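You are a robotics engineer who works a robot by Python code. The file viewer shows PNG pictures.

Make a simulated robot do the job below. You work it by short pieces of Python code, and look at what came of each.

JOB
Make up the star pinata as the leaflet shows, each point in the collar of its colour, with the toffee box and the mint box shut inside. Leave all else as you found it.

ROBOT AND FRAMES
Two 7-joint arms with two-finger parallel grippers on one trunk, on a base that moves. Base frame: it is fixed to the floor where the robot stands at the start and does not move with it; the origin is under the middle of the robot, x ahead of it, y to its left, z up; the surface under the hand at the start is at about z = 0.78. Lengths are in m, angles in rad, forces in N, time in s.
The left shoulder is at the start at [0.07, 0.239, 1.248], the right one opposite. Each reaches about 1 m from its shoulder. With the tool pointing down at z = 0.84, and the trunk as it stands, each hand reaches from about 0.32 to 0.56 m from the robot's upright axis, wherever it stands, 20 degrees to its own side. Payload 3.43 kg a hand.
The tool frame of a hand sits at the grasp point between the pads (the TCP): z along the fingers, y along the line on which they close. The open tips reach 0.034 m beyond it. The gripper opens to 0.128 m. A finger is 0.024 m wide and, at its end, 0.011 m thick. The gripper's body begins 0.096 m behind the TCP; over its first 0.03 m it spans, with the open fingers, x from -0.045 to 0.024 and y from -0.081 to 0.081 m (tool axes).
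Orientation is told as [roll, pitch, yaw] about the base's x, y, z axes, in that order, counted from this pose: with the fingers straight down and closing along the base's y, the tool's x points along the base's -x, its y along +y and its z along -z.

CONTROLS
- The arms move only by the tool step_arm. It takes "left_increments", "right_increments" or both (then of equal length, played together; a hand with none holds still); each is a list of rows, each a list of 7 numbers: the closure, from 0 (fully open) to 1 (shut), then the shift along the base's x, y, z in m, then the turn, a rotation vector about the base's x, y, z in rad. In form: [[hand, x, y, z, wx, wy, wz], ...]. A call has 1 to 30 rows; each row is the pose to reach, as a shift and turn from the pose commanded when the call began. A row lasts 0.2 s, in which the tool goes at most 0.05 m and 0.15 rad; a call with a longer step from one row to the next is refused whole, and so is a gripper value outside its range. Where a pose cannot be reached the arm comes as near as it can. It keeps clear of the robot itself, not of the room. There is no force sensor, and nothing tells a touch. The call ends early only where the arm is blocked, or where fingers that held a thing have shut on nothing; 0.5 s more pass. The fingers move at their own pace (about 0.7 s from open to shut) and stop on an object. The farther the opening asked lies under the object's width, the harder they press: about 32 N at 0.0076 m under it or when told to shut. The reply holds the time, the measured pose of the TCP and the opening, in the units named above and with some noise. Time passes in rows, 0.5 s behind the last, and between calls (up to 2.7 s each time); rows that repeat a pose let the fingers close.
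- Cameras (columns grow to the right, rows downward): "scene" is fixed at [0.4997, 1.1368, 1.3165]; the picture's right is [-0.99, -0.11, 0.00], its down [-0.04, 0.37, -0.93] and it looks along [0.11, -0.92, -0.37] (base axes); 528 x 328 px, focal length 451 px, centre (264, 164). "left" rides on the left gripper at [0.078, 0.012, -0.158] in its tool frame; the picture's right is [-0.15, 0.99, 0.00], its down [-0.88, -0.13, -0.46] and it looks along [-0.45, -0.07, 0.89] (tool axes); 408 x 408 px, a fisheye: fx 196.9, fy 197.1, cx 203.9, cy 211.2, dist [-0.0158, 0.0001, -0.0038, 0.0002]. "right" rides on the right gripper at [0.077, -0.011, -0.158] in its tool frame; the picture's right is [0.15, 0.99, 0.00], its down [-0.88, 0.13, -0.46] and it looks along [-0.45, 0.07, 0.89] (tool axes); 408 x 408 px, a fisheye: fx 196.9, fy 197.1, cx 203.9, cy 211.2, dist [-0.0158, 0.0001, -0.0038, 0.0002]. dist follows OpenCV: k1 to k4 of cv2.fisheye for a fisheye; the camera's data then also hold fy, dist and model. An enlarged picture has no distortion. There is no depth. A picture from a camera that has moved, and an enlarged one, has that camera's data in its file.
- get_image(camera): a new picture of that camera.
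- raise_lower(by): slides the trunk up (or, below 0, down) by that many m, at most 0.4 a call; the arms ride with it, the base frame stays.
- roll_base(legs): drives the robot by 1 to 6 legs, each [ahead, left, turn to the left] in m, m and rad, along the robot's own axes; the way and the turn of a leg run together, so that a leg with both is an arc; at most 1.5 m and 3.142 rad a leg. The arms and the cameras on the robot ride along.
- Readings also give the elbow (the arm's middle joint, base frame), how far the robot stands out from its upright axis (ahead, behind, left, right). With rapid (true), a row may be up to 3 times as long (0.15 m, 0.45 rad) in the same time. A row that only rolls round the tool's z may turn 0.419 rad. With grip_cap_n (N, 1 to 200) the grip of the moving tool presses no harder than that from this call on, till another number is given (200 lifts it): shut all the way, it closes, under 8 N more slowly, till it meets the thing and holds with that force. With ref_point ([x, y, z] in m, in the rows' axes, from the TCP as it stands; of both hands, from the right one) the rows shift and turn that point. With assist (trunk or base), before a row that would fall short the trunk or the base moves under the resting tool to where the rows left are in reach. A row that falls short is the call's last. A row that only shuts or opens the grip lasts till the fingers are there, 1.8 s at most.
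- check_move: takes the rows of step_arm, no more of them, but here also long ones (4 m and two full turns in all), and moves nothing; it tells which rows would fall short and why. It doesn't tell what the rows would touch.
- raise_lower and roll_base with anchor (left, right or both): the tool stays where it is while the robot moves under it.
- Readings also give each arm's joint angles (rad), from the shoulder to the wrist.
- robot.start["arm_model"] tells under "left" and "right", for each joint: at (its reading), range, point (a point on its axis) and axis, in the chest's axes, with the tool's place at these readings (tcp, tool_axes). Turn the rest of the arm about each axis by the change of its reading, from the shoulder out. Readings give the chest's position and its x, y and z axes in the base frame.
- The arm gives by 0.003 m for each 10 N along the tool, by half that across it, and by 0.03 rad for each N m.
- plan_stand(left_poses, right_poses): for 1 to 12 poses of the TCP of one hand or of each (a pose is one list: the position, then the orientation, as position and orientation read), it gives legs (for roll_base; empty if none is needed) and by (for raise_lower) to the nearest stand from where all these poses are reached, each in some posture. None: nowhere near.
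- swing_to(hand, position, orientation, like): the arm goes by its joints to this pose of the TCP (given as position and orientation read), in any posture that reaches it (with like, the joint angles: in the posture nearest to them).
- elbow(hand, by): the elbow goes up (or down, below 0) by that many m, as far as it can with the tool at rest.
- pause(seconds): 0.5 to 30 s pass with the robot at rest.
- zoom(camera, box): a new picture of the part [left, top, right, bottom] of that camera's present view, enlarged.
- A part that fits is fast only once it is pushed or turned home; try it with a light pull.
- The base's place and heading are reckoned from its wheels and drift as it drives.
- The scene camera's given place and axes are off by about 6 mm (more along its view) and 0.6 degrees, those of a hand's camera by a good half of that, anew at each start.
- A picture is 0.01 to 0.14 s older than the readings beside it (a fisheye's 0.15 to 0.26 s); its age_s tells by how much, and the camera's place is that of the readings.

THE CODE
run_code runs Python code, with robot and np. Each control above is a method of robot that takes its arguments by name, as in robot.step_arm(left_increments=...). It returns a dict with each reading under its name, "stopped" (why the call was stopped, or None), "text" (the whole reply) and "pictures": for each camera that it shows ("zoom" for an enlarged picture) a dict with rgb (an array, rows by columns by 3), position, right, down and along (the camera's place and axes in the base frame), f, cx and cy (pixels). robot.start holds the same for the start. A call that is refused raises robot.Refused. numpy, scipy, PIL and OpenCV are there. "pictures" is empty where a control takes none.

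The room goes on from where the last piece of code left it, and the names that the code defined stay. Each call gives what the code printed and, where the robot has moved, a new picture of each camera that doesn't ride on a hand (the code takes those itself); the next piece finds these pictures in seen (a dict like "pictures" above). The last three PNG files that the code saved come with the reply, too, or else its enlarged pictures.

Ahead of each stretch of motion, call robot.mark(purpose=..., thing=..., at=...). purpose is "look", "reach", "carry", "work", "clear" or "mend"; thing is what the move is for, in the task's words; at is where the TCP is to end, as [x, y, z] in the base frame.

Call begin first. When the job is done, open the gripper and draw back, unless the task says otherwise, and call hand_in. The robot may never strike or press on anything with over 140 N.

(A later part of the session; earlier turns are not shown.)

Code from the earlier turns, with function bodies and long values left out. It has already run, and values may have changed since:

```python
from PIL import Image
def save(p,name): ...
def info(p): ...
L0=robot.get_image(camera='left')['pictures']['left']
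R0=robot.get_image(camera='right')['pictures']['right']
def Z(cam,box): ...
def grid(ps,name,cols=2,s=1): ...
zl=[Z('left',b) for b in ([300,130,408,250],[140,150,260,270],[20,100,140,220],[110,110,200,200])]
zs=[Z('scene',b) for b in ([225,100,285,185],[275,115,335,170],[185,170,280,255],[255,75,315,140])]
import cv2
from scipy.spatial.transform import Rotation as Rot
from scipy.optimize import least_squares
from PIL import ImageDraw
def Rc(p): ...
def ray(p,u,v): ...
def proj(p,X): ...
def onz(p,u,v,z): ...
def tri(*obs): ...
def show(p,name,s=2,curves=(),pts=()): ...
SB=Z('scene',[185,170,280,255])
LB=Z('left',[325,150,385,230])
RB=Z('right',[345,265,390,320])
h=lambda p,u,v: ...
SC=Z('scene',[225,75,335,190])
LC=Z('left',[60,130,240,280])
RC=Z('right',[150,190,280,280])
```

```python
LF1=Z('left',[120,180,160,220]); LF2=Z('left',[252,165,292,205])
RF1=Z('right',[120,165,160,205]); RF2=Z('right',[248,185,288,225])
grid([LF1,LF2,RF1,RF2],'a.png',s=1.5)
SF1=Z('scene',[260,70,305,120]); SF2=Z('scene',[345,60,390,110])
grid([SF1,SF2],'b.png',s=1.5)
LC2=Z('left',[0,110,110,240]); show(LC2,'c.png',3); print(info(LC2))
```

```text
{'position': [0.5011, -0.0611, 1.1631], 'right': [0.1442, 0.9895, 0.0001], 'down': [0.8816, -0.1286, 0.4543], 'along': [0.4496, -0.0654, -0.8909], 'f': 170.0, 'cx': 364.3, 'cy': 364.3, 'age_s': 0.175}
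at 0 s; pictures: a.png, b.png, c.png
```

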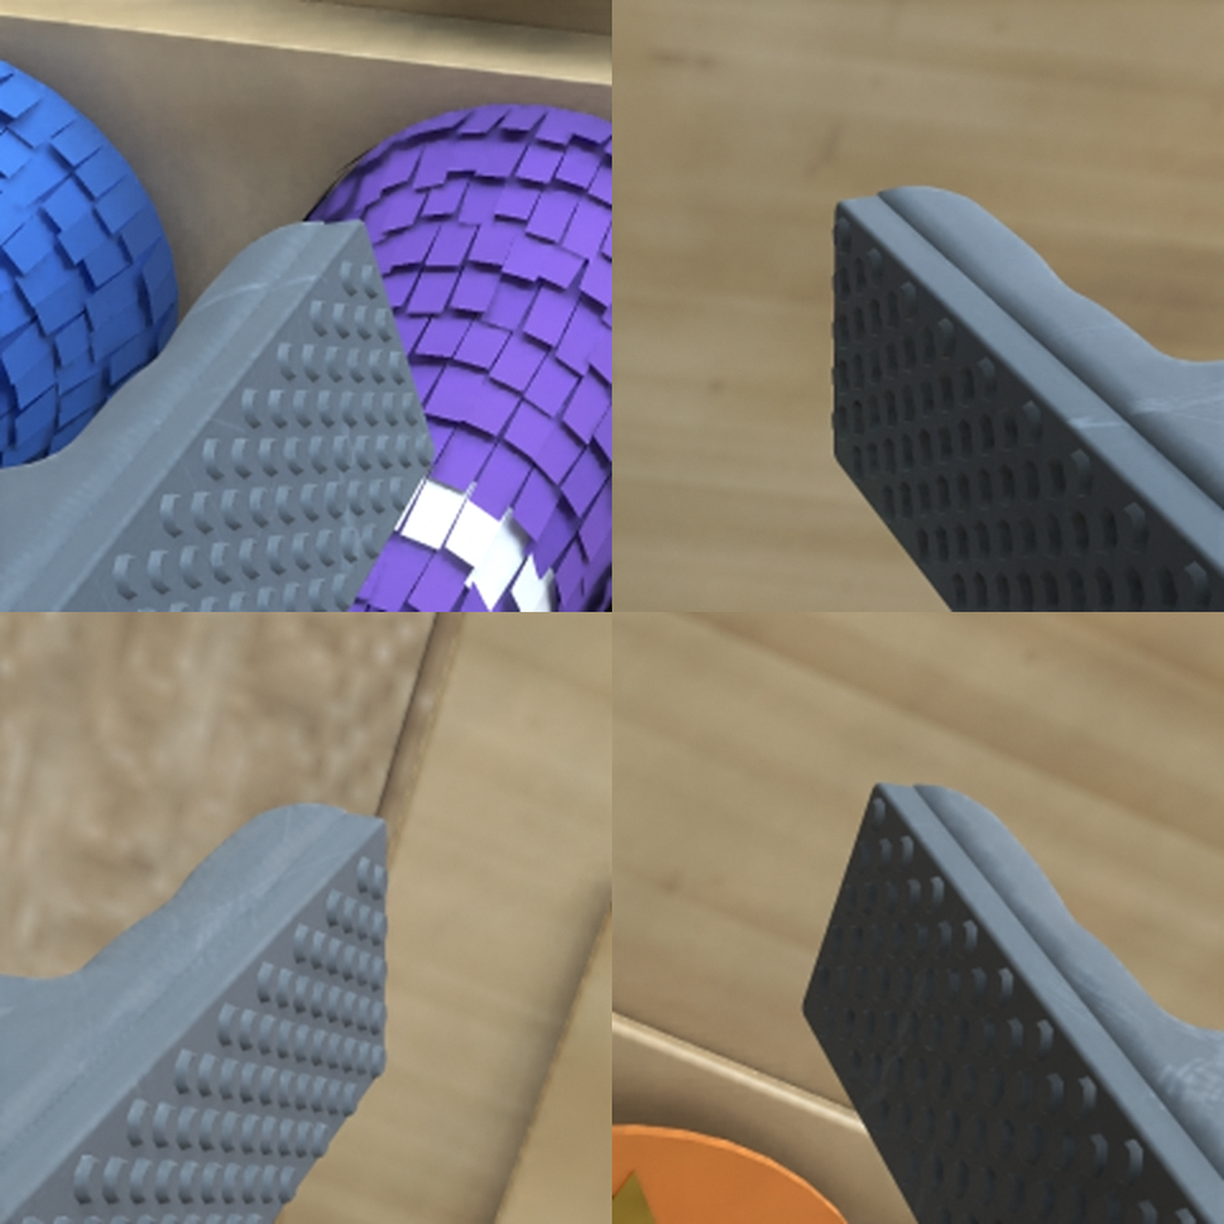

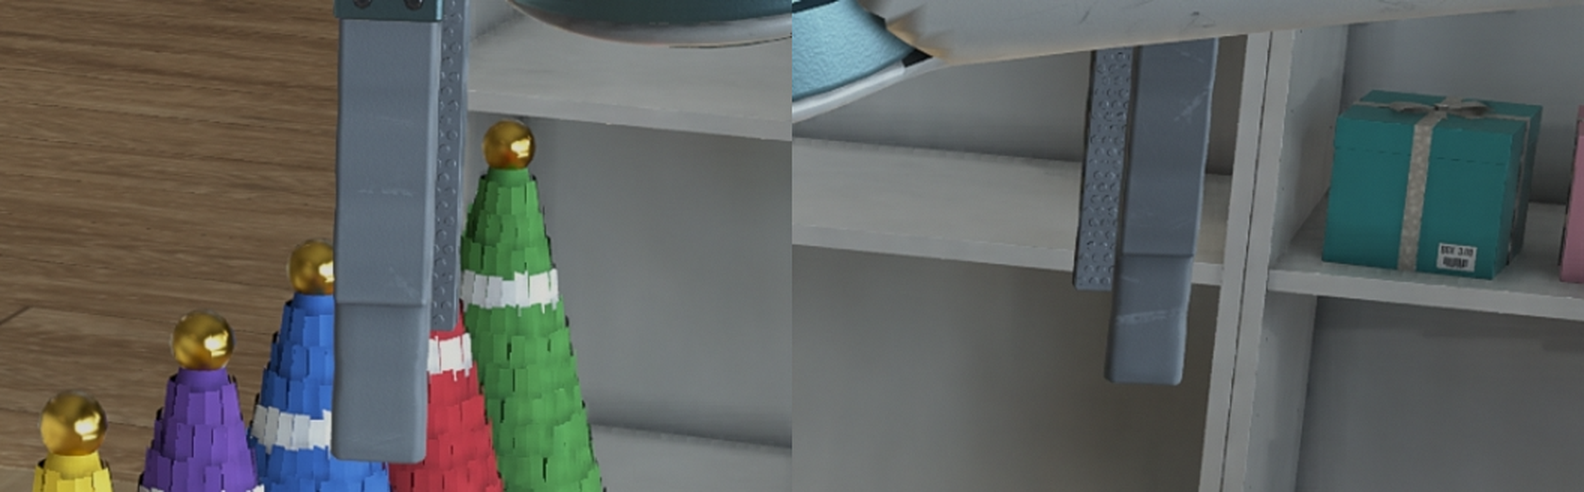

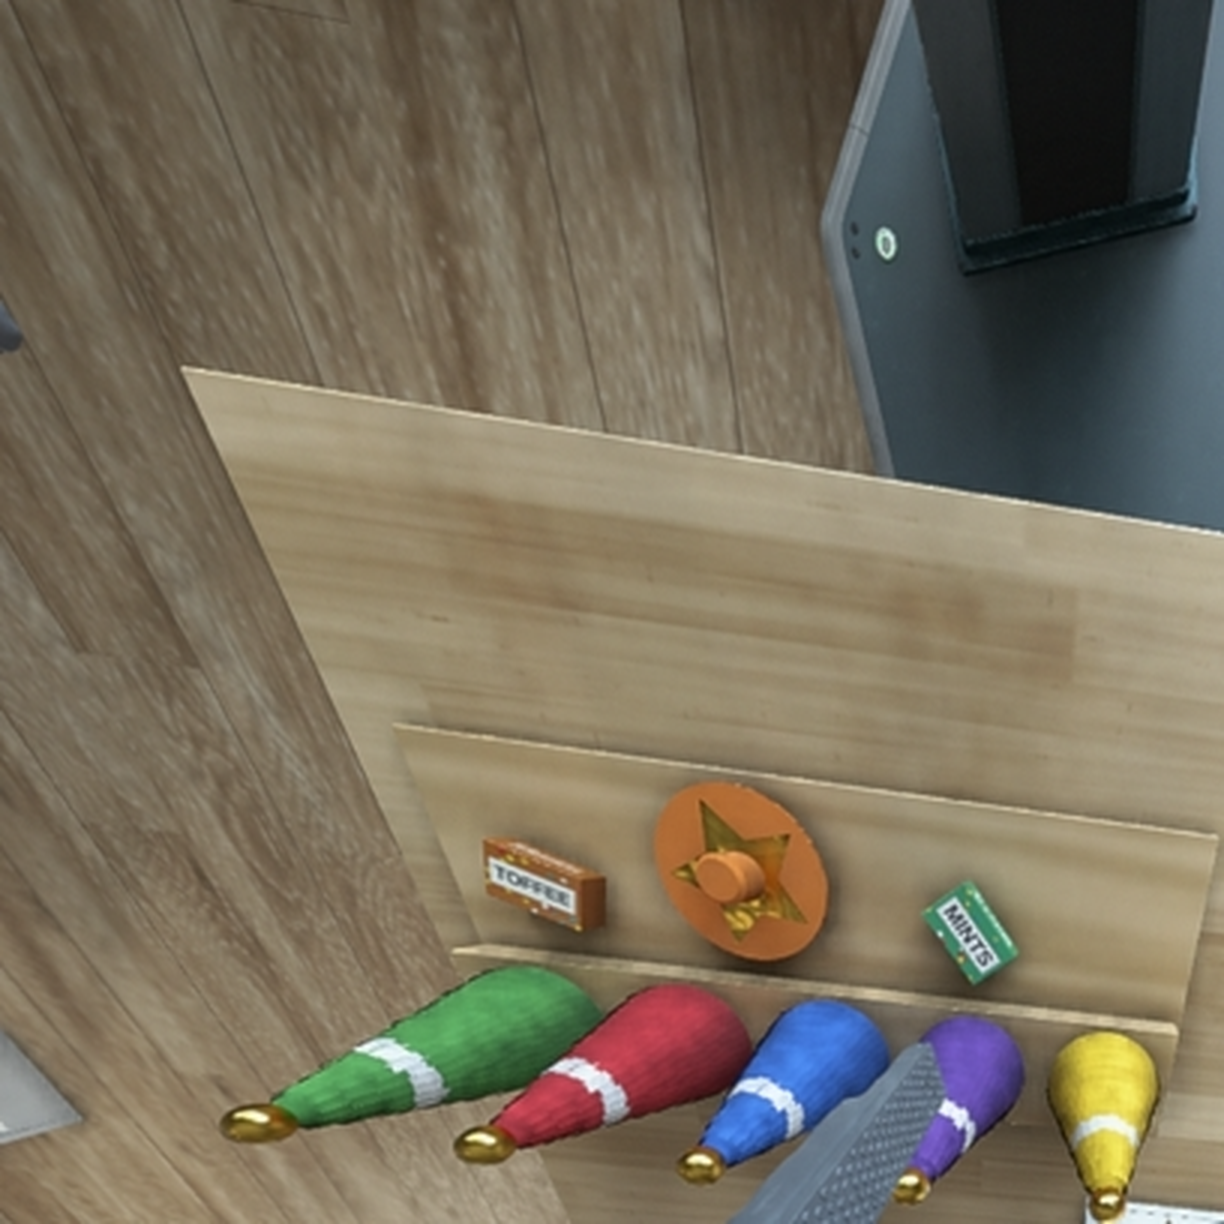

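```python
for n,ps in dict(scene=[SB,SC,SF1,SF2],left=[L0,LB,LC,LC2,LF1,LF2],right=[R0,RB,RC,RF1,RF2]).items():
    for p in ps: p['cam']=n
def Z(cam,box):
    r=robot.zoom(camera=cam,box=[float(b) for b in box]); p=r['pictures']['zoom']; p['cam']=cam; return p
def G(cam):
    r=robot.get_image(camera=cam); p=r['pictures'][cam]; p['cam']=cam; return p
RD=np.diag([-1.,1,-1])
def Rtool(rpy): return Rot.from_euler('xyz',rpy).as_matrix()@RD
def rpy_of(R): return Rot.from_matrix(R@RD).as_euler('xyz')
CAL={c:np.zeros(6) for c in ('scene','left','right')}
def cor(p,cal=None):
    c=(cal or CAL)[p['cam']]; R=Rc(p); q=dict(p)
    q['position']=np.array(p['position'])+R.T@c[:3]
    R2=Rot.from_rotvec(c[3:]).as_matrix()@R
    q['right'],q['down'],q['along']=R2; return q
st=robot.start
TL=(np.array(st['left_position']),Rtool(st['left_orientation'])); TR=(np.array(st['right_position']),Rtool(st['right_orientation']))
tp=lambda T,x:T[0]+T[1]@np.array(x)
t=lambda p,u,v:(p,u/3,v/3); o=lambda p,u,v:(p,u/1.5,v/1.5)
known=[(tp(TL,[.012,-.064,.034]),o(LF1,362,220),.0005),(tp(TL,[-.012,-.064,.034]),o(LF1,434,460),.0005),
(tp(TL,[.012,.064,.034]),o(LF2,225,202),.0005),(tp(TL,[-.012,.064,.034]),o(LF2,222,456),.0005),
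(tp(TR,[.012,-.064,.034]),o(RF1,385,207),.0005),(tp(TR,[-.012,-.064,.034]),o(RF1,385,461),.0005),
(tp(TR,[.012,.064,.034]),o(RF2,264,171),.0005),(tp(TR,[-.012,.064,.034]),o(RF2,191,397),.0005),
(tp(TL,[0,.072,.034]),o(SF1,377,461),.001),(tp(TL,[.012,-.064,.034]),o(SF1,455,330),.001),
(tp(TR,[0,.072,.034]),o(SF2,352,383),.001),(tp(TR,[-.012,-.064,.034]),o(SF2,287,290),.001)]
shared=dict(by=[t(SC,532,326),t(LC,1049,887)],bp=[t(SC,645,252),t(LC,652,850)],bb=[t(SC,741,189),t(LC,228,809)],bg=[t(SC,912,82),t(LC2,258,1123)],
sa=[t(LC,226,66),t(RC,869,511),t(SC,1172,577)],sb=[t(LC,408,140),t(RC,1031,628),t(SC,1104,613)],sc=[t(LC,443,319),t(RC,931,791),t(SC,966,599)],sd=[t(LC,303,360),t(RC,722,784),t(SC,955,553)],se=[t(LC,166,218),t(RC,673,618)],
bd1=[t(SC,1317,484),t(LC2,394,725),t(RC,148,113)],bd2=[t(SC,967,948),t(LC2,1217,836)],rk2=[t(SC,594,805),t(LC,1191,543)],rk1=[t(SC,1029,397),t(LC2,453,953)],
m1=[t(LC,759,237),t(SC,981,697)],m2=[t(LC,857,385),t(SC,833,709)],m3=[t(LC,779,442),t(SC,801,675)],m4=[t(LC,675,298),t(SC,944,661)],
t1=[t(RC,265,443),t(LC2,483,840),t(SC,1166,456)],t2=[t(RC,446,580),t(LC2,581,877),t(SC,1094,486)],t3=[t(RC,352,675),t(LC2,586,932),t(SC,1024,471)],t4=[t(RC,169,543),t(LC2,486,895),t(SC,1098,441)])
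# pentagon: vertex k at angle a0+72k : 0 GB,1 BP,2 PR,3 RY,4 YG
pent=[(3,1,h(SB,812,135)),(3,1,h(LB,511,188)),(3,1,h(RB,488,119)),(4,1,h(SB,535,32)),(4,1,h(LB,157,568)),(0,1,h(SB,200,110)),(0,1,h(LB,328,787)),(1,1,h(SB,245,287)),(1,1,h(LB,750,634)),(2,1,h(SB,664,302)),(2,1,h(RB,556,142)),(3,0,h(SB,811,441)),(3,0,h(LB,185,147)),(3,0,h(RB,375,28)),(1,0,h(SB,263,609)),(2,0,h(SB,666,624)),(4,0,h(RB,278,77))]
names=list(shared)
def rres(cal,X,ob):
    q=cor(ob[0],cal); o_,d=ray(q,ob[1],ob[2]); e=np.cross(d,X-o_); return e
def unpack(x): return dict(scene=x[0:6],left=x[6:12],right=x[12:18]),x[18:24],dict(zip(names,x[24:].reshape(-1,3)))
def res(x):
    cal,pb,P=unpack(x); r=[]
    r+=list(cal['scene']/np.array([.005,.005,.01,.008,.008,.008]))
    for c in('left','right'): r+=list(cal[c]/np.array([.003,.003,.004,.005,.005,.005]))
    for X,ob,s in known: r+=list(rres(cal,X,ob)/s)
    for n in names:
        for ob in shared[n]: r+=list(rres(cal,P[n],ob)/.0008)
    for k,top,ob in pent:
        a=pb[2]+k*2*np.pi/5; X=np.array([pb[0]+pb[3]*np.cos(a),pb[1]+pb[3]*np.sin(a),pb[4]+top*pb[5]]); r+=list(rres(cal,X,ob)/(.002 if ob[0] is RB else .001))
    for g in (['by','bp','bb','bg'],['sa','sb','sc','sd','se'],['bd1','bd2'],['rk1','rk2'],['m1','m2','m3','m4'],['t1','t2','t3','t4']):
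        z=np.array([P[n][2] for n in g]); r+=list((z-z.mean())/.0004)
    return np.array(r)
x0=np.r_[np.zeros(18),[.67,.27,-.2,.09,.785,.1],np.concatenate([tri(*shared[n])[0] for n in names])]
s=least_squares(res,x0); cal,pb,P=unpack(s.x); CAL.update(cal)
print(cal,pb,np.degrees(pb[2])); 
for n in names: print(n,P[n])
print('rms',np.sqrt(np.mean(s.fun**2)),np.abs(s.fun).max()); print(s.fun[18:54].reshape(-1,3))
print('sd',np.sqrt(np.diag(np.linalg.inv(s.jac.T@s.jac)))[:27])
```

```text
{'scene': array([ 0.0038,  0.0038,  0.013 ,  0.0107, -0.0069,  0.0124]), 'left': array([-0.0019, -0.0004,  0.0047,  0.0016,  0.003 , -0.0005]), 'right': array([ 0.0004, -0.0024,  0.0019,  0.0061, -0.0019,  0.0064])} [ 0.6665  0.2689 -0.2599  0.0924  0.7819  0.0986] -14.888466711070102
by [ 0.6699 -0.0811  0.9546]
bp [ 0.644  -0.1762  0.9548]
bb [ 0.6186 -0.2739  0.9545]
bg [ 0.5655 -0.4659  0.9546]
sa [ 0.4497 -0.2985  0.8015]
sb [ 0.476  -0.2521  0.8017]
sc [ 0.5284 -0.2624  0.8015]
sd [ 0.5345 -0.3151  0.8014]
se [ 0.486  -0.3378  0.8015]
bd1 [ 0.3848 -0.472   0.7857]
bd2 [0.5166 0.0157 0.7856]
rk2 [ 0.6407 -0.0226  0.8104]
rk1 [ 0.5111 -0.5015  0.8102]
m1 [ 0.519  -0.1502  0.8062]
m2 [ 0.5695 -0.1296  0.8063]
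m3 [ 0.584  -0.1606  0.8063]
m4 [ 0.5332 -0.1823  0.8063]
t1 [ 0.4512 -0.439   0.8055]
t2 [ 0.4807 -0.3931  0.8055]
t3 [ 0.5113 -0.4112  0.8053]
t4 [ 0.4805 -0.4585  0.8054]
rms 0.46076717999784556 1.5900631189585956
[[ 0.4729  0.6668 -0.1046]
 [ 0.9386  0.2689  0.3308]
 [-0.4693  0.7749  0.0688]
 [-0.193  -0.9115 -0.3568]
 [ 0.5205  0.7974 -0.036 ]
 [ 0.0445  0.3296 -0.0677]
 [-0.2737  0.7027  0.1914]
 [-0.4569 -0.9424 -0.5972]
 [-0.9354 -0.0644 -0.0069]
 [-0.6544 -0.0401  0.0182]
 [-0.1591 -0.1508  0.6789]
 [-0.5996 -0.305   1.5901]]
sd [0.0024 0.0021 0.0041 0.0017 0.0019 0.0024 0.0006 0.0007 0.0006 0.003  0.0023 0.0013 0.0006 0.0007 0.0008 0.0027 0.0023 0.0018 0.0008 0.0013 0.0041
 0.0004 0.0011 0.0008 0.0009 0.0009 0.0008]
at 0 s; pictures: none, as the robot has not moved
```

```python
def circ(c,n,r,N=60):
    n=np.array(n,float);n/=np.linalg.norm(n); a=np.cross(n,[0,0,1.]) if abs(n[2])<.9 else np.array([1.,0,0]); a=a-n*(a@n); a/=np.linalg.norm(a); b=np.cross(n,a)
    th=np.linspace(0,2*np.pi,N+1); return np.array(c)+r*(np.outer(np.cos(th),a)+np.outer(np.sin(th),b))
U=lambda a:np.array([np.cos(a),np.sin(a),0.])
ez=np.array([0,0,1.])
P['br']=onz(cor(LC2),484/3,1144/3,.9546); print(P['br'])
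BC=np.array([pb[0],pb[1],pb[4]+pb[5]/2])
cv=[]
for k in range(5):
    n=U(pb[2]+(k+.5)*2*np.pi/5)
    cv+=[circ(BC+n*.078,n,.04),circ(BC+n*.078,n,.02)]
cv.append(circ(BC+ez*pb[5]/2,ez,.045))
show(cor(SB),'a.png',3,cv)
cv=[]
for n in ('by','bp','bb','br','bg'):
    c=P[n].copy(); cv+=[circ([c[0],c[1],.8103],ez,.038),circ(c,SC['along'],.009),circ([c[0],c[1],.9453],ez,.008)]
lid=np.mean([P[k] for k in('sa','sb','sc','sd','se')],0); print(lid)
cv+=[circ(lid,ez,.052),circ(lid+ez*.022,ez,.015),circ([lid[0],lid[1],.7857],ez,.044)]
show(cor(SC),'b.png',3,cv)
S0=G('scene'); show(cor(S0),'c.png',3)
```

```text
[ 0.591  -0.3694  0.9546]
[ 0.4949 -0.2932  0.8015]
at 0 s; pictures: a.png, b.png, c.png
```

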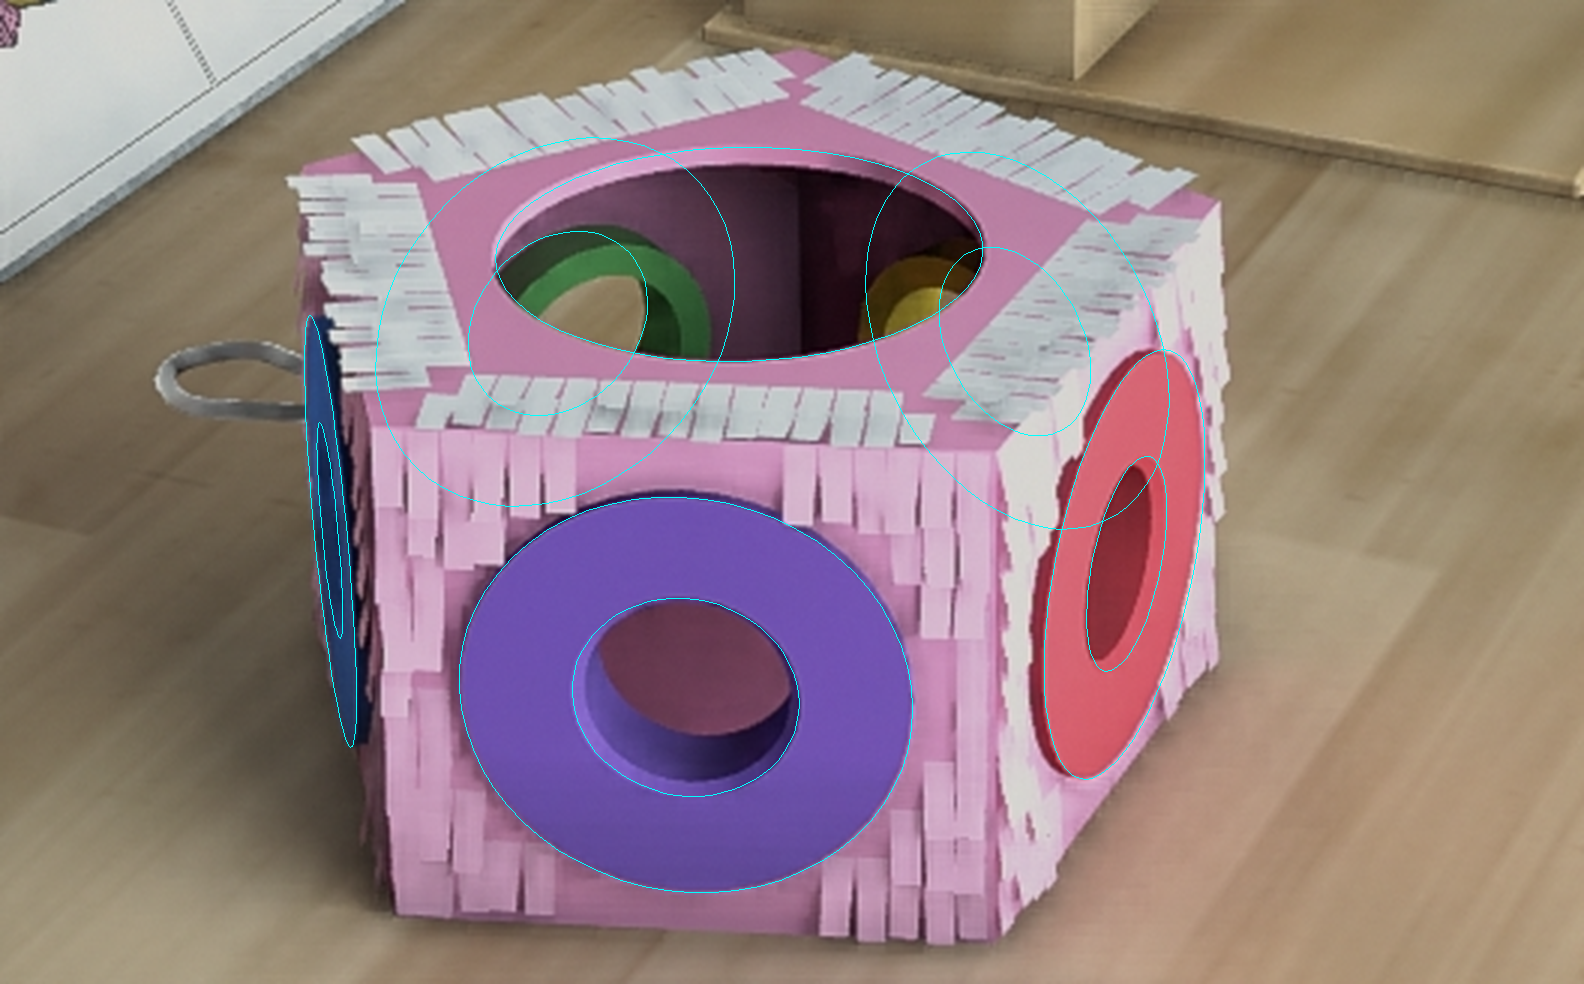

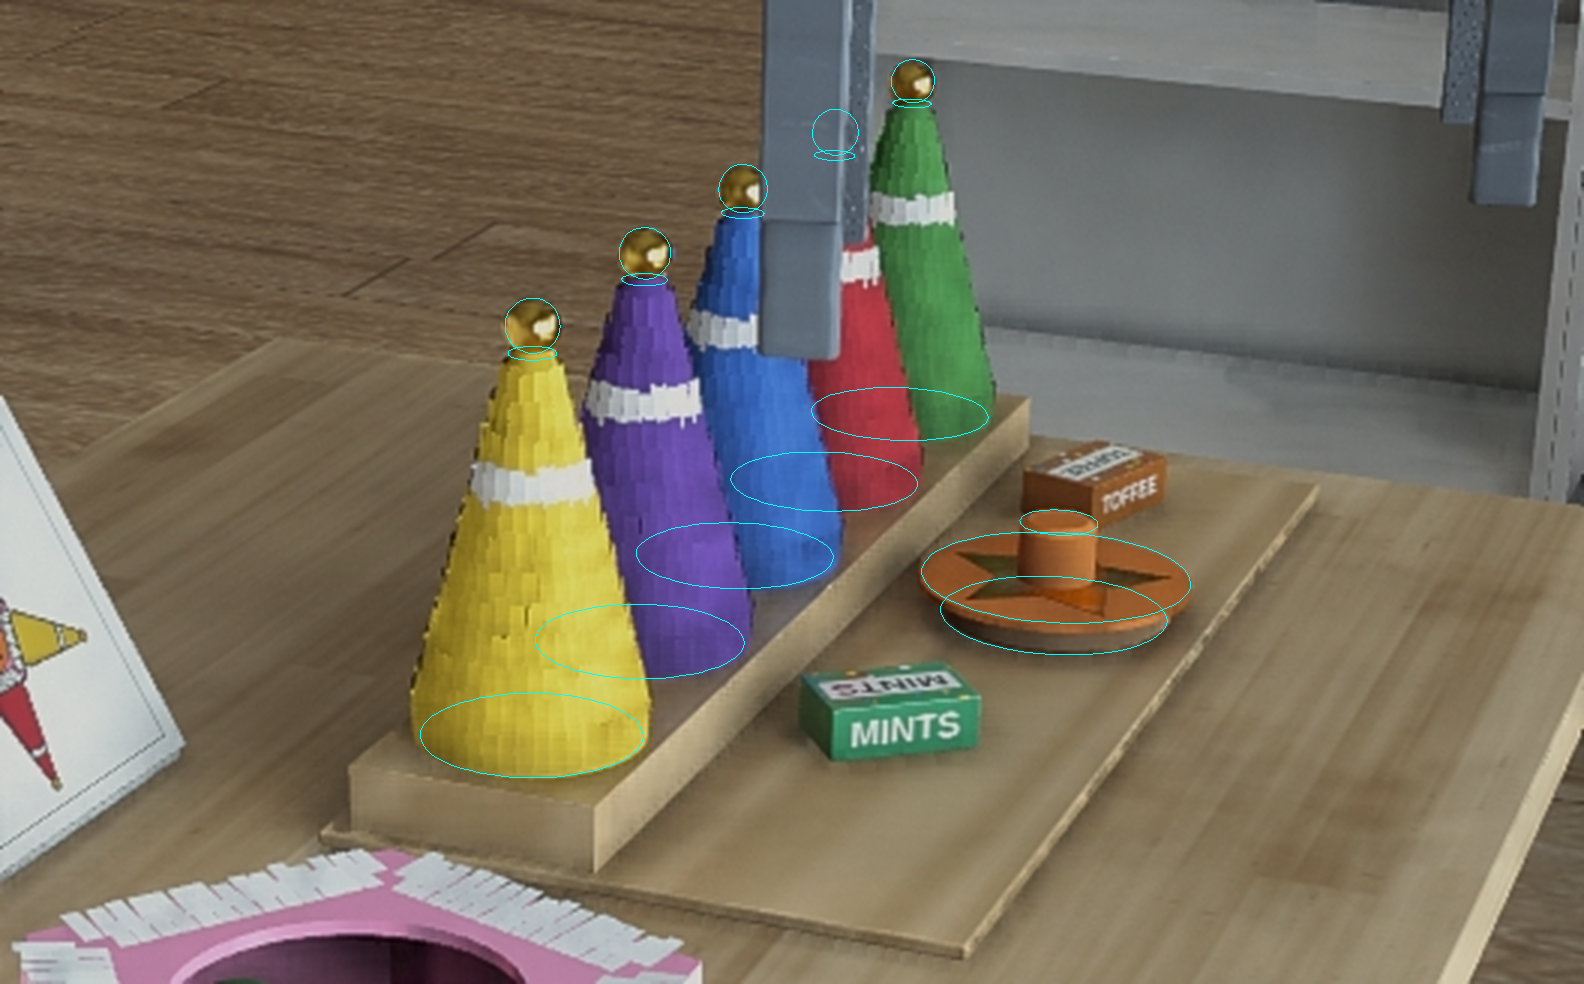

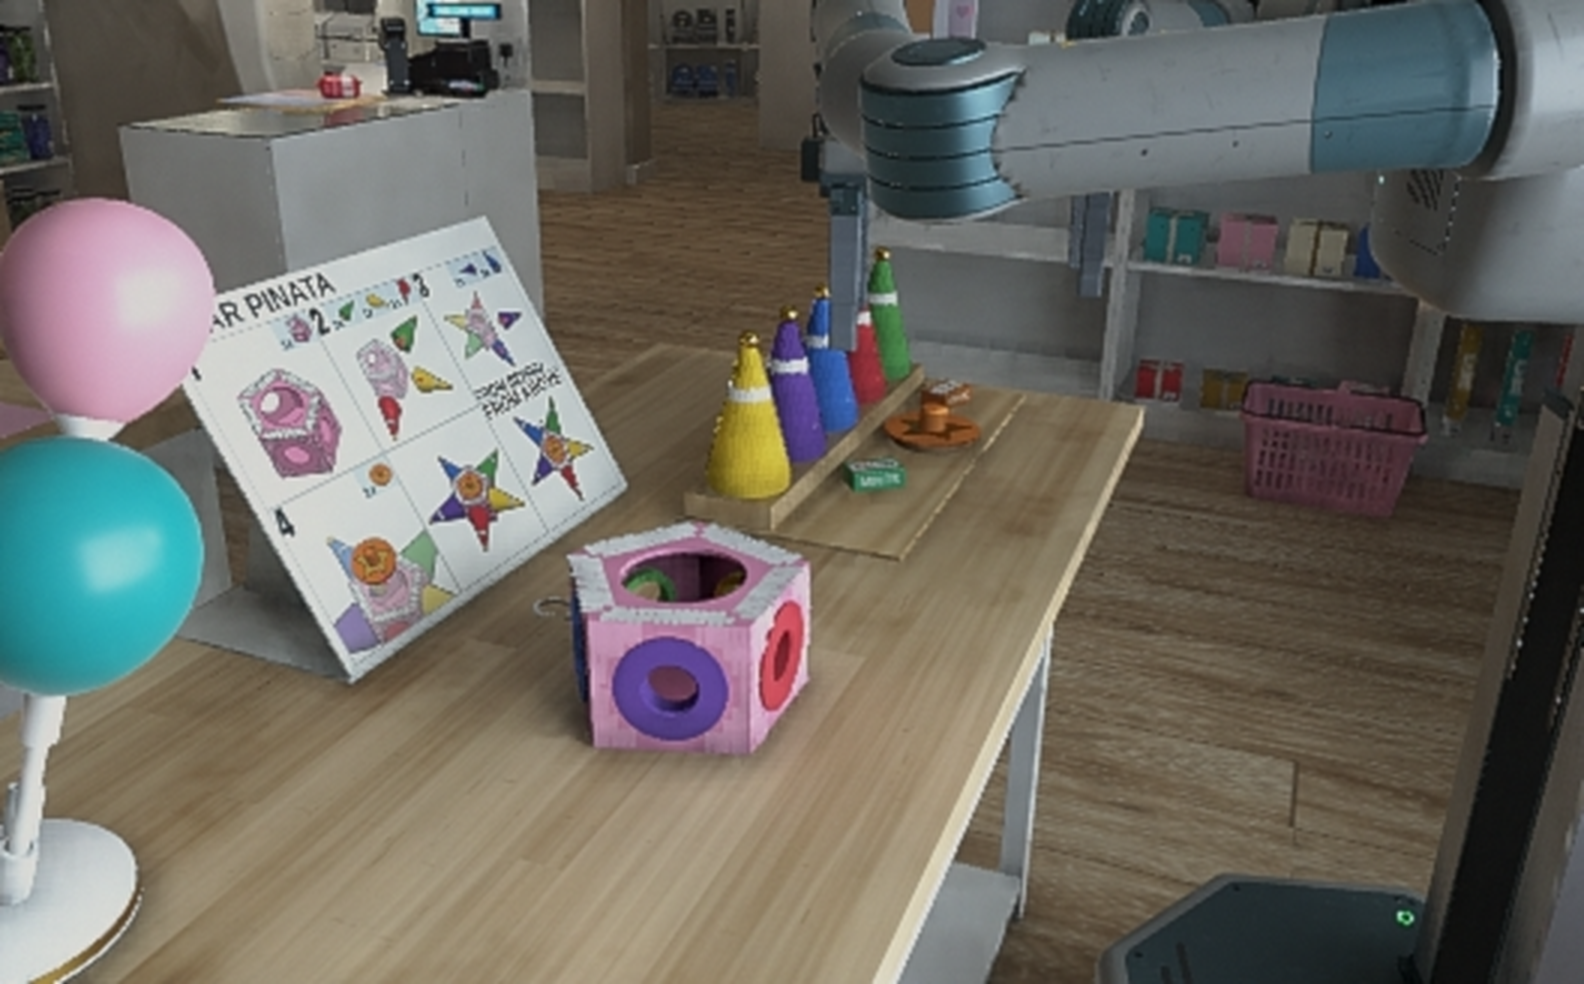

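```python
q=cor(S0); ZT=.782
for n,(u,v) in dict(leafL=(352,684),leafR=(627,489),foot=(178,637),edge1=(1143,407),edge2=(873,984),far=(660,344),balbase_r=(140,885),balbase_f=(70,822),balstem=(15,895)).items(): print(n,onz(q,u/3,v/3,ZT))
a=onz(q,352/3,684/3,ZT); b=onz(q,627/3,489/3,ZT); e=(a-b)/np.linalg.norm(a-b)
print('leaflet dir',np.degrees(np.arctan2(e[1],e[0])),'dist',np.linalg.norm(np.cross(e,np.r_[BC[:2],ZT]-a)))
o_,d=ray(q,485/3,215/3); print('leaf top R',o_+d*((b-o_)@e)/(d@e))
AM=robot.start['arm_model']
def fk(hand,qj,chest=None):
    m=AM[hand]; R=np.eye(3); tt=np.zeros(3); pts=[]
    for i in range(7):
        p=np.array(m['point'][i]); ax=np.array(m['axis'][i]); ax=ax/np.linalg.norm(ax)
        pts.append(R@p+tt)
        Ri=Rot.from_rotvec(ax*(qj[i]-m['at'][i])).as_matrix()
        tt=tt+R@(p-Ri@p); R=R@Ri
    c=np.array(robot.start['chest position'] if chest is None else chest); A=np.array(robot.start['chest axes']).T
    return c+A@(R@np.array(m['tcp'])+tt), A@R@np.array(m['tool_axes']).T, [c+A@p for p in pts]
def ik(hand,pos,R,q0,w=.02):
    m=AM[hand]; lo,hi=np.array(m['range']).T; q0=np.clip(q0,lo+1e-3,hi-1e-3)
    def f(qq):
        p,Rr,_=fk(hand,qq); return np.r_[(p-pos)*10,Rot.from_matrix(Rr@R.T).as_rotvec()*3,w*(qq-q0)]
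    s=least_squares(f,q0,bounds=(lo,hi)); return s.x,np.linalg.norm(s.fun[:6])
Rz=lambda a:Rot.from_rotvec([0,0,a]).as_matrix(); Ry=lambda a:Rot.from_rotvec([0,a,0]).as_matrix()
rad=np.radians
def row(cur,pos,R,g): return [float(g)]+list(map(float,pos-cur[0]))+list(map(float,Rot.from_matrix(R@cur[1].T).as_rotvec()))
rows=[row(TL,np.r_[BC[:2],.96],Rz(rad(57))@RD,.6),row(TL,np.r_[BC[:2],.89],Rz(rad(57))@RD,.6)]+[row(TL,np.r_[BC[:2],.89],Rz(rad(y))@RD,.6) for y in(-15,57,129,201,273)]
print(robot.check_move(left_increments=rows)['text'])
qq=np.array(st['left_joint angles'])
for y in (57,-15,57,129,201,273):
    qq,er=ik('left',np.r_[BC[:2],.89],Rz(rad(y))@RD,qq); print(y,qq,round(er,4),fk('left',qq)[2][3])
```

```text
leafL [0.9165 0.2887 0.782 ]
leafR [ 0.7992 -0.1147  0.782 ]
foot [1.082  0.2384 0.782 ]
edge1 [ 0.2436 -0.4588  0.782 ]
edge2 [0.511  0.5507 0.782 ]
far [ 0.8711 -0.6285  0.782 ]
balbase_r [0.9454 0.5251 0.782 ]
balbase_f [1.0222 0.4738 0.782 ]
balstem [1.012  0.5429 0.782 ]
leaflet dir 73.79188720212231 dist 0.2345455706401309
leaf top R [ 0.9413 -0.1559  1.0463]
left hand would fall short: row 6, 7 (row 6: joint 7 at its end (1 is at the shoulder); short by 0.0 m and 2.094 rad; another posture of the arm reaches the last pose; with assist the robot looks for a place from which the rows are in reach)
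57 [ 1.2384  0.6817 -1.3548  1.4922 -1.8263  1.5527 -1.362 ] 0.0001 [0.4061 0.4842 1.1403]
-15 [ 1.2858  0.6885 -1.4346  1.4926 -1.7857  1.5073 -2.6075] 0.0003 [0.4089 0.4863 1.1543]
57 [ 1.2273  0.6797 -1.336   1.4922 -1.836   1.5634 -1.3649] 0.0003 [0.4055 0.4836 1.1371]
129 [ 1.1555  0.6625 -1.2128  1.4919 -1.9014  1.6337 -0.1301] 0.0002 [0.4013 0.4785 1.1154]
201 [ 1.067   0.6297 -1.0555  1.4921 -1.9912  1.7243  1.0906] 0.0002 [0.396  0.4684 1.0877]
273 [ 0.9588  0.5662 -0.8482  1.4925 -2.1263  1.8456  2.2816] 0.0002 [0.3895 0.4482 1.0513]
at 0 s; pictures: scene
```

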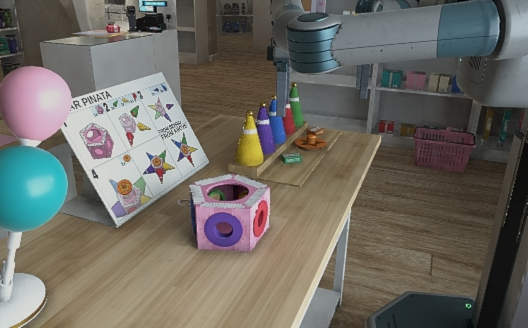

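```python
C1=np.array([.625,.245,BC[2]]); STA=rad(225); TH=rad(45); ST=.069; HEAD=rad(-15); ZR=.8105
def rowu(cur,pos,yaw,g): return [float(g)]+list(map(float,pos-cur[0]))+[0,0,float(yaw)]
rows=[rowu(TL,np.r_[BC[:2],.96],rad(75),.6),rowu(TL,np.r_[BC[:2],.89],rad(75),.6)]+[rowu(TL,np.r_[C1[:2],.89],rad(y),.6) for y in(-9,63,135,207,279)]
print(robot.check_move(left_increments=rows)['text'])
RPICK=Rz(HEAD)@Ry(-TH)@RD
def RINS(a): return Rz(a)@Ry(np.pi/2-TH)@RD
print(RPICK, RINS(STA))
pins=C1+U(STA)*(.078+ST)
for n in('bg','by','br','bp','bb'):
    pk=np.r_[P[n][:2],ZR+ST]
    rows=[row(TR,pk-.08*RPICK[:,2],RPICK,.3),row(TR,pk,RPICK,.3),row(TR,pk+ez*.05,RPICK,1),row(TR,pk+ez*.07-.12*U(HEAD),RPICK,1),row(TR,pins+.05*U(STA),RINS(STA),1),row(TR,pins-.01*U(STA),RINS(STA),1)]
    lr=[rowu(TL,np.r_[C1[:2],.89],0,.6)]*len(rows)
    print(n,robot.check_move(left_increments=lr,right_increments=rows)['text'])
    qq,er=ik('right',pk,RPICK,np.array(st['right_joint angles'])); print(qq,round(er,4),fk('right',qq)[2][3])
    qq,er=ik('right',pins,RINS(STA),qq); print(qq,round(er,4),fk('right',qq)[2][3])
for z in(.95,.83):
  for y in(0,-45):
    qq,er=ik('right',np.r_[C1[:2],z],Rz(rad(y))@RD,np.array(st['right_joint angles'])); print(z,y,qq,round(er,4))
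    print(robot.check_move(left_increments=[rowu(TL,np.array([.45,.5,1.0]),0,.6)],right_increments=[rowu(TR,np.r_[C1[:2],z],rad(y),.5)])['text'])
```

```text
every row is in reach
[[-0.683   0.2588  0.683 ]
 [ 0.183   0.9659 -0.183 ]
 [-0.7071  0.     -0.7071]] [[ 0.5     0.7071  0.5   ]
 [ 0.5    -0.7071  0.5   ]
 [ 0.7071  0.     -0.7071]]
bg right hand would fall short: row 4, 5 (row 4: joint 4 at its end (1 is at the shoulder); short by 0.019 m and 0.0 rad; another posture of the arm reaches the last pose; with assist the robot looks for a place from which the rows are in reach)
[ 0.1425  1.1135 -0.4389  2.1434 -2.7764  1.1757 -2.048 ] 0.0003 [ 0.1283 -0.6181  1.0536]
[ 0.7655  0.2378 -1.3828  1.9383 -2.8623  1.2118  0.7905] 0.0083 [ 0.3686 -0.3096  0.9474]
by right hand would fall short: row 1, 5 (row 1: joint 4 at its end (1 is at the shoulder); short by 0.427 m and 0.803 rad; another posture of the arm reaches the last pose; with assist the robot looks for a place from which the rows are in reach)
[ 1.0259  0.3716 -1.4226  1.8302 -2.8623  1.684  -1.5509] 0.0007 [ 0.4244 -0.3653  1.04  ]
[ 0.7785  0.2401 -1.399   1.9385 -2.8623  1.2076  0.8084] 0.0048 [ 0.372  -0.3105  0.951 ]
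br right hand would fall short: row 1, 4, 5 (row 1: joint 4 at its end (1 is at the shoulder); short by 0.169 m and 0.681 rad; another posture of the arm reaches the last pose; with assist the robot looks for a place from which the rows are in reach)
[ 0.5406  1.0086 -0.8999  2.1744 -2.8623  1.374  -1.8533] 0.0027 [ 0.2165 -0.5887  1.045 ]
[ 0.7713  0.2389 -1.3901  1.9384 -2.8623  1.2099  0.7985] 0.0067 [ 0.3701 -0.31    0.949 ]
bp right hand would fall short: row 1, 5 (row 1: joint 4 at its end (1 is at the shoulder); short by 0.341 m and 0.82 rad; another posture of the arm reaches the last pose; with assist the robot looks for a place from which the rows are in reach)
[ 0.9846  0.6024 -1.4003  2.0101 -2.8623  1.6329 -1.5682] 0.001 [ 0.3828 -0.4561  1.0481]
[ 0.7783  0.24   -1.3988  1.9385 -2.8623  1.2076  0.8081] 0.0049 [ 0.372  -0.3104  0.951 ]
bb right hand would fall short: row 1, 4, 5 (row 1: joint 4 at its end (1 is at the shoulder); short by 0.253 m and 0.785 rad; another posture of the arm reaches the last pose; with assist the robot looks for a place from which the rows are in reach)
[ 0.9063  0.8423 -1.3321  2.1249 -2.8623  1.5111 -1.6221] 0.002 [ 0.3184 -0.5384  1.0645]
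[ 0.7775  0.2399 -1.3977  1.9385 -2.8623  1.2079  0.807 ] 0.0051 [ 0.3718 -0.3104  0.9508]
0.95 0 [ 1.3794 -0.4014 -1.3813  0.7301 -1.8853  1.6113 -2.0336] 0.0045
every row is in reach
0.95 -45 [ 1.3792 -0.4014 -1.3809  0.73   -1.8858  1.6114 -1.2485] 0.0046
every row is in reach
0.83 0 [ 1.2472 -0.4014 -1.5608  0.6524 -1.8642  1.3975 -2.0667] 0.1046
right hand would fall short: row 1 (row 1: the arm would meet the robot's body; short by 0.015 m and 0.0 rad; no clear posture reaches the last pose from here; it does with the base 0.1 m ahead and 0.0 to the left; it does with the tool turned by [0.192, -0.192, 0.0] rad about the base axes; with assist the robot looks for a place from which the rows are in reach)
0.83 -45 [ 1.2469 -0.4014 -1.5601  0.6523 -1.8649  1.3977 -1.2816] 0.1047
right hand would fall short: row 1 (row 1: the arm would meet the robot's body; short by 0.015 m and 0.017 rad; no clear posture reaches the last pose from here; it does with the base 0.1 m ahead and 0.0 to the left; it does with the tool turned by [0.192, -0.192, 0.0] rad about the base axes; with assist the robot looks for a place from which the rows are in reach)
at 0 s; pictures: scene
```

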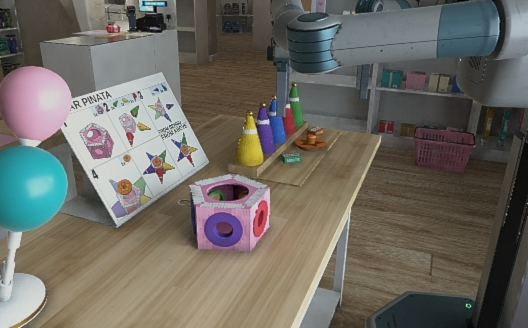

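```python
def ike(hand,pos,R,q0,zel,chest=None):
    def f(qq):
        p,Rr,pts=fk(hand,qq,chest); return np.r_[(p-pos)*10,Rot.from_matrix(Rr@R.T).as_rotvec()*3,(pts[3][2]-zel)*1,.002*(qq-q0)]
    s=least_squares(f,q0); return s.x,np.linalg.norm(s.fun[:6])
q0=np.array([.8,.8,-.8,2.,-2.,1.3,-2.])
for dz in(0,-.08):
  ch=np.array(st['chest position'])+ez*dz
  for n,hd in(('bg',-15),('bg',15),('by',-15),('by',0),('bb',-15),('bb',15)):
    pk=np.r_[P[n][:2],ZR+ST]
    for ze in(1.2,1.12):
        qq,er=ike('right',pk,Rz(rad(hd))@Ry(-TH)@RD,q0,ze+dz,ch); print(dz,n,hd,ze,qq.round(2),round(er,3),fk('right',qq,ch)[2][3].round(2))
  for sa in(225,240,255,270):
    for ze in(1.2,1.12):
        qq,er=ike('right',C1+U(rad(sa))*(.078+ST),RINS(rad(sa)),np.r_[q0[:6],0.],ze+dz,ch); print(dz,'ins',sa,ze,qq.round(2),round(er,3),fk('right',qq,ch)[2][3].round(2))
```

```text
0 bg -15 1.2 [ 1.28  1.31 -1.87  2.14 -2.87  1.01 -1.5 ] 0.0 [ 0.2  -0.65  1.2 ]
0 bg -15 1.12 [ 0.45  1.26 -0.88  2.14 -2.8   1.1  -1.81] 0.0 [ 0.16 -0.64  1.12]
0 bg 15 1.2 [ 0.95  1.44 -1.49  2.   -2.51  0.45 -2.31] 0.0 [ 0.14 -0.66  1.2 ]
0 bg 15 1.12 [ 0.03  1.29 -0.38  2.   -2.29  0.64 -2.7 ] 0.0 [ 0.1  -0.65  1.12]
0 by -15 1.2 [ 1.49  0.3  -2.04  1.83 -2.54  1.44 -1.05] 0.0 [ 0.49 -0.34  1.2 ]
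0 by -15 1.12 [ 1.27  0.37 -1.74  1.83 -2.69  1.58 -1.29] 0.0 [ 0.46 -0.36  1.12]
0 by 0 1.2 [ 1.49  0.4  -2.05  1.9  -2.67  1.26 -1.24] 0.0 [ 0.47 -0.38  1.2 ]
0 by 0 1.12 [ 1.25  0.47 -1.73  1.9  -2.74  1.38 -1.5 ] 0.0 [ 0.45 -0.41  1.12]
0 bb -15 1.2 [ 1.47  0.79 -2.07  2.13 -2.76  1.36 -1.17] 0.0 [ 0.39 -0.52  1.2 ]
0 bb -15 1.12 [ 1.14  0.86 -1.64  2.13 -2.81  1.45 -1.44] 0.0 [ 0.35 -0.54  1.12]
0 bb 15 1.2 [ 1.43  1.   -2.02  2.1  -2.84  0.83 -1.68] 0.0 [ 0.32 -0.59  1.2 ]
0 bb 15 1.12 [ 1.    1.04 -1.45  2.1  -2.72  0.93 -2.02] 0.0 [ 0.28 -0.59  1.12]
0 ins 225 1.2 [ 1.51  0.04 -2.26  1.94 -2.91  0.95  1.85] 0.0 [ 0.5  -0.23  1.2 ]
0 ins 225 1.12 [ 1.3   0.17 -2.01  1.94 -2.86  1.02  1.49] 0.0 [ 0.48 -0.28  1.12]
0 ins 240 1.2 [ 1.5   0.19 -2.23  1.86 -2.91  0.58  1.53] 0.0 [ 0.49 -0.3   1.2 ]
0 ins 240 1.12 [ 1.28  0.31 -1.93  1.86 -2.68  0.68  1.05] 0.0 [ 0.47 -0.34  1.12]
0 ins 255 1.2 [ 1.5   0.26 -2.19  1.67 -2.38  0.21  0.77] 0.0 [ 0.49 -0.32  1.2 ]
0 ins 255 1.12 [ 1.27  0.36 -1.85  1.67 -2.06  0.45  0.21] 0.0 [ 0.46 -0.36  1.12]
0 ins 270 1.2 [ 1.5   0.22 -2.2   1.39 -0.51  0.32 -1.27] 0.0 [ 0.49 -0.31  1.2 ]
0 ins 270 1.12 [ 1.27  0.31 -1.79  1.39 -1.23  0.56 -0.81] 0.0 [ 0.47 -0.34  1.12]
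-0.08 bg -15 1.2 [ 1.06  1.39 -1.39  2.24 -2.64  1.13 -1.74] 0.0 [ 0.17 -0.66  1.12]
-0.08 bg -15 1.12 [ 0.35  1.26 -0.54  2.24 -2.61  1.26 -1.98] 0.0 [ 0.15 -0.64  1.04]
-0.08 bg 15 1.2 [-2.86  1.67  2.57  2.1  -2.18  0.65 -2.6 ] 0.0 [ 0.11 -0.66  1.12]
-0.08 bg 15 1.12 [-0.05  1.27 -0.06  2.1  -2.12  0.87 -2.8 ] 0.0 [ 0.1  -0.65  1.04]
-0.08 by -15 1.2 [ 1.47  0.37 -1.79  1.92 -2.5   1.61 -1.24] 0.0 [ 0.48 -0.37  1.12]
-0.08 by -15 1.12 [ 1.24  0.39 -1.5   1.92 -2.65  1.75 -1.46] 0.0 [ 0.46 -0.37  1.04]
-0.08 by 0 1.2 [ 1.46  0.48 -1.79  1.99 -2.57  1.41 -1.45] 0.0 [ 0.46 -0.41  1.12]
-0.08 by 0 1.12 [ 1.23  0.49 -1.49  1.99 -2.66  1.54 -1.67] 0.0 [ 0.44 -0.41  1.04]
-0.08 bb -15 1.2 [ 1.43  0.87 -1.78  2.22 -2.63  1.49 -1.38] 0.0 [ 0.37 -0.55  1.12]
-0.08 bb -15 1.12 [ 1.1   0.87 -1.37  2.22 -2.69  1.61 -1.61] 0.0 [ 0.34 -0.55  1.04]
-0.08 bb 15 1.2 [ 1.37  1.09 -1.71  2.2  -2.57  0.96 -1.95] 0.0 [ 0.29 -0.6   1.12]
-0.08 bb 15 1.12 [ 0.94  1.06 -1.16  2.2  -2.51  1.1  -2.2 ] 0.0 [ 0.27 -0.6   1.04]
-0.08 ins 225 1.2 [ 1.49  0.16 -2.    2.06 -2.71  1.06  1.55] 0.0 [ 0.5  -0.28  1.12]
-0.08 ins 225 1.12 [ 1.28  0.23 -1.77  2.06 -2.7   1.17  1.28] 0.0 [ 0.48 -0.3   1.04]
-0.08 ins 240 1.2 [ 1.48  0.31 -1.96  1.97 -2.57  0.71  1.13] 0.0 [ 0.48 -0.34  1.12]
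-0.08 ins 240 1.12 [ 1.26  0.36 -1.69  1.97 -2.47  0.87  0.82] 0.0 [ 0.46 -0.36  1.04]
-0.08 ins 255 1.2 [ 1.48  0.37 -1.92  1.79 -2.    0.45  0.34] 0.0 [ 0.48 -0.37  1.12]
-0.08 ins 255 1.12 [ 1.25  0.41 -1.61  1.79 -1.99  0.7   0.13] 0.0 [ 0.45 -0.38  1.04]
-0.08 ins 270 1.2 [ 1.48  0.33 -1.9   1.51 -1.11  0.52 -0.74] 0.0 [ 0.48 -0.35  1.12]
-0.08 ins 270 1.12 [ 1.25  0.36 -1.54  1.51 -1.45  0.78 -0.61] 0.0 [ 0.46 -0.36  1.04]
at 0 s; pictures: none, as the robot has not moved
```

```python
from scipy.spatial.transform import Slerp
from scipy.ndimage import gaussian_filter1d
def slerp(Ra,Rb,f): return Rot.from_rotvec(f*Rot.from_matrix(Rb@Ra.T).as_rotvec()).as_matrix()@Ra
def ang(Ra,Rb): return Rot.from_matrix(Rb@Ra.T).magnitude()
def path(wps,v=.042,w=.135,blend=.6,nmin=2,ease=1.5):
    """wps: list of (pos,R,g[,speed factor of the leg]) beginning with the present pose -> list of rows (pos,R,g)"""
    T=[0.]
    for a,b in zip(wps[:-1],wps[1:]):
        sf=b[3] if len(b)>3 else 1.
        T.append(T[-1]+max(np.linalg.norm(b[0]-a[0])/v,ang(a[1],b[1])/w,1e-3)/sf)
    T=np.array(T); dt=.02; pad=3*blend
    ts=np.arange(-pad,T[-1]+pad+dt,dt); tc=np.clip(ts,0,T[-1])
    Pp=np.array([np.interp(tc,T,[x[0][i] for x in wps]) for i in range(3)]).T
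    Gg=np.interp(tc,T,[x[2] for x in wps])
    Q=Slerp(T,Rot.from_matrix([x[1] for x in wps]))(tc).as_quat()
    for i in range(1,len(Q)):
        if Q[i]@Q[i-1]<0: Q[i]*=-1
    Pp=gaussian_filter1d(Pp,blend/dt,axis=0,mode='nearest'); Q=gaussian_filter1d(Q,blend/dt,axis=0,mode='nearest')
    t0,t1=-ease*blend,T[-1]+ease*blend; n=max(nmin,int(np.ceil(t1-t0))); out=[]
    for k in range(1,n+1):
        i=int(np.argmin(abs(ts-(t0+(t1-t0)*k/n)))); out.append((Pp[i],Rot.from_quat(Q[i]).as_matrix(),Gg[i]))
    out[-1]=tuple(wps[-1][:3]); return out
gw=lambda w:1-w/.128
CONE=dict(green=P['bg'],yellow=P['by'],red=P['br'],purple=P['bp'],blue=P['bb'])
STA=rad(243)
def grip_pts(w):
    pts=[]
    for sy in(-1,1):
        for z in np.linspace(-.096,.034,14):
            for x in(-.012,0,.012):
                for th in(0,.011 if z>-.005 else .02): pts.append([x,sy*(w/2+th),z])
    for z in(-.096,-.11,-.126,-.16):
        for x in np.linspace(-.045,.024,6):
            for y in np.linspace(-.085,.085,15): pts.append([x,y,z])
    for dx in(-.025,.025):
        for dy in(-.025,.025):
            for dz in(-.025,.015): pts.append([.078+dx,dy,-.158+dz])
    return np.array(pts)
rcone=lambda s:.040-(.032/.135)*s
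def cone_pts():
    pts=[circ([0,0,s],ez,rcone(s),12) for s in np.linspace(0,.135,6)]+[circ([0,0,-.024],ez,.018,12),circ([0,0,.15],ez,.008,6)]
    return np.vstack(pts)
def dcone(X,B,a):
    s=(X-B)@a; r=np.linalg.norm(X-B-np.outer(s,a),axis=1); sc=np.clip(s,0,.153)
    dr=r-np.maximum(rcone(sc),.009); return np.where(s==sc,dr,np.hypot(np.maximum(dr,0),s-sc)).min()
def clear(rows,cones,held=None):
    out=[]
    for p,R,g in rows:
        X=grip_pts(.058 if held is not None else .128*(1-g))
        if held is not None: X=np.vstack([X,held])
        X=X@R.T+p; out.append(min([dcone(X,np.r_[CONE[c][:2],ZR],ez) for c in cones]+[9]))
    return np.round(out,3)
HELD=(cone_pts()-ez*ST)@RPICK
pick=lambda c:np.r_[CONE[c][:2],ZR+ST]
def carry_wps(c,pst,Rst,p0=None):
    pk=pick(c) if p0 is None else p0; w=[(pk,RPICK,1),(pk+ez*.04,RPICK,1,.45)]
    if c in('green','red'):
        m1=pk+ez*.12-.075*U(HEAD)+.03*U(rad(75)); m2=np.r_[CONE['purple'][:2],pk[2]+.10]-.11*U(HEAD)+(.07 if c=='green' else .03)*U(rad(75))
        w+=[(m1,slerp(RPICK,Rst,.22),1),(m2,slerp(RPICK,Rst,.70),1)]
    else:
        w+=[(pk+ez*.075-.03*U(HEAD)+.04*U(rad(75)),slerp(RPICK,Rst,.12),1)]
    w+=[(pst+.02*U(STA)+ez*.035,Rst,1),(pst,Rst,1,.5)]
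    return w
pst=C1+U(STA)*(.078+.035+ST); left=list(CONE)
DZ=.12; ch=np.array(st['chest position'])-ez*DZ
for c in CONE:
    left.remove(c); rows=path(carry_wps(c,pst,RINS(STA))); print(c,len(rows),clear(rows,left,HELD))
    qq=q0.copy(); J=[]
    for p,R,g in rows[::3]:
        qq,er=ike('right',p,R,qq,1.19-DZ,ch); J.append(qq)
    print(np.array(J).min(0).round(2),np.array(J).max(0).round(2))
    rr=[row(TR,pick(c)+ez*(DZ+.12),RPICK,.3)]+[row(TR,p+ez*DZ,R,g) for p,R,g in rows]
    if c!='green': rr=[row(TR,pick('green')+ez*(DZ+.12),RPICK,.3)]+rr
    print(robot.check_move(left_increments=[rowu(TL,np.r_[C1[:2],.89+DZ],0,.6)]*len(rr),right_increments=rr)['text'])
rows=[rowu(TL,np.r_[BC[:2],.89+DZ],rad(65),.6)]+[rowu(TL,np.r_[C1[:2],.89+DZ],rad(65-66+72*k),.6) for k in range(5)]
print(robot.check_move(left_increments=rows)['text'])
```

```text
green 23 [0.023 0.027 0.028 0.025 0.028 0.036 0.036 0.036 0.054 0.04  0.047 0.053 0.046 0.063 0.059 0.064 0.076 0.074 0.077 0.086 0.083 0.079 0.077]
[ 0.8   0.46 -1.79  2.09 -2.51  0.78 -1.88] [ 1.44  1.39 -0.64  2.38 -1.76  1.78  0.85]
every row is in reach
yellow 23 [0.022 0.026 0.034 0.055 0.078 0.089 0.096 0.105 0.112 0.111 0.114 0.118 0.124 0.13  0.126 0.115 0.107 0.101 0.104 0.112 0.115 0.114 0.114]
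[ 1.41  0.29 -1.79  1.9  -2.49  0.78 -1.36] [ 1.44  0.5  -1.33  2.12 -1.98  1.86  0.85]
every row is in reach
red 23 [0.023 0.026 0.028 0.025 0.029 0.037 0.041 0.037 0.039 0.051 0.056 0.047 0.046 0.056 0.07  0.085 0.068 0.074 0.092 0.108 0.115 0.114 0.114]
[ 1.23  0.46 -1.79  2.09 -2.56  0.78 -1.66] [ 1.44  1.16 -0.92  2.39 -1.75  1.85  0.85]
every row is in reach
purple 23 [0.024 0.028 0.036 0.058 0.082 0.097 0.11  0.125 0.136 0.143 0.15  0.16  0.17  0.18  0.185 0.176 0.169 0.166 0.169 0.176 0.182 0.184 0.184]
[ 1.4   0.46 -1.79  2.05 -2.52  0.78 -1.4 ] [ 1.44  0.63 -1.31  2.14 -1.96  1.85  0.85]
every row is in reach
blue 23 [9 9 9 9 9 9 9 9 9 9 9 9 9 9 9 9 9 9 9 9 9 9 9]
[ 1.36  0.46 -1.79  2.09 -2.55  0.78 -1.5 ] [ 1.44  0.89 -1.27  2.27 -1.94  1.8   0.85]
every row is in reach
every row is in reach
at 0 s; pictures: scene
```

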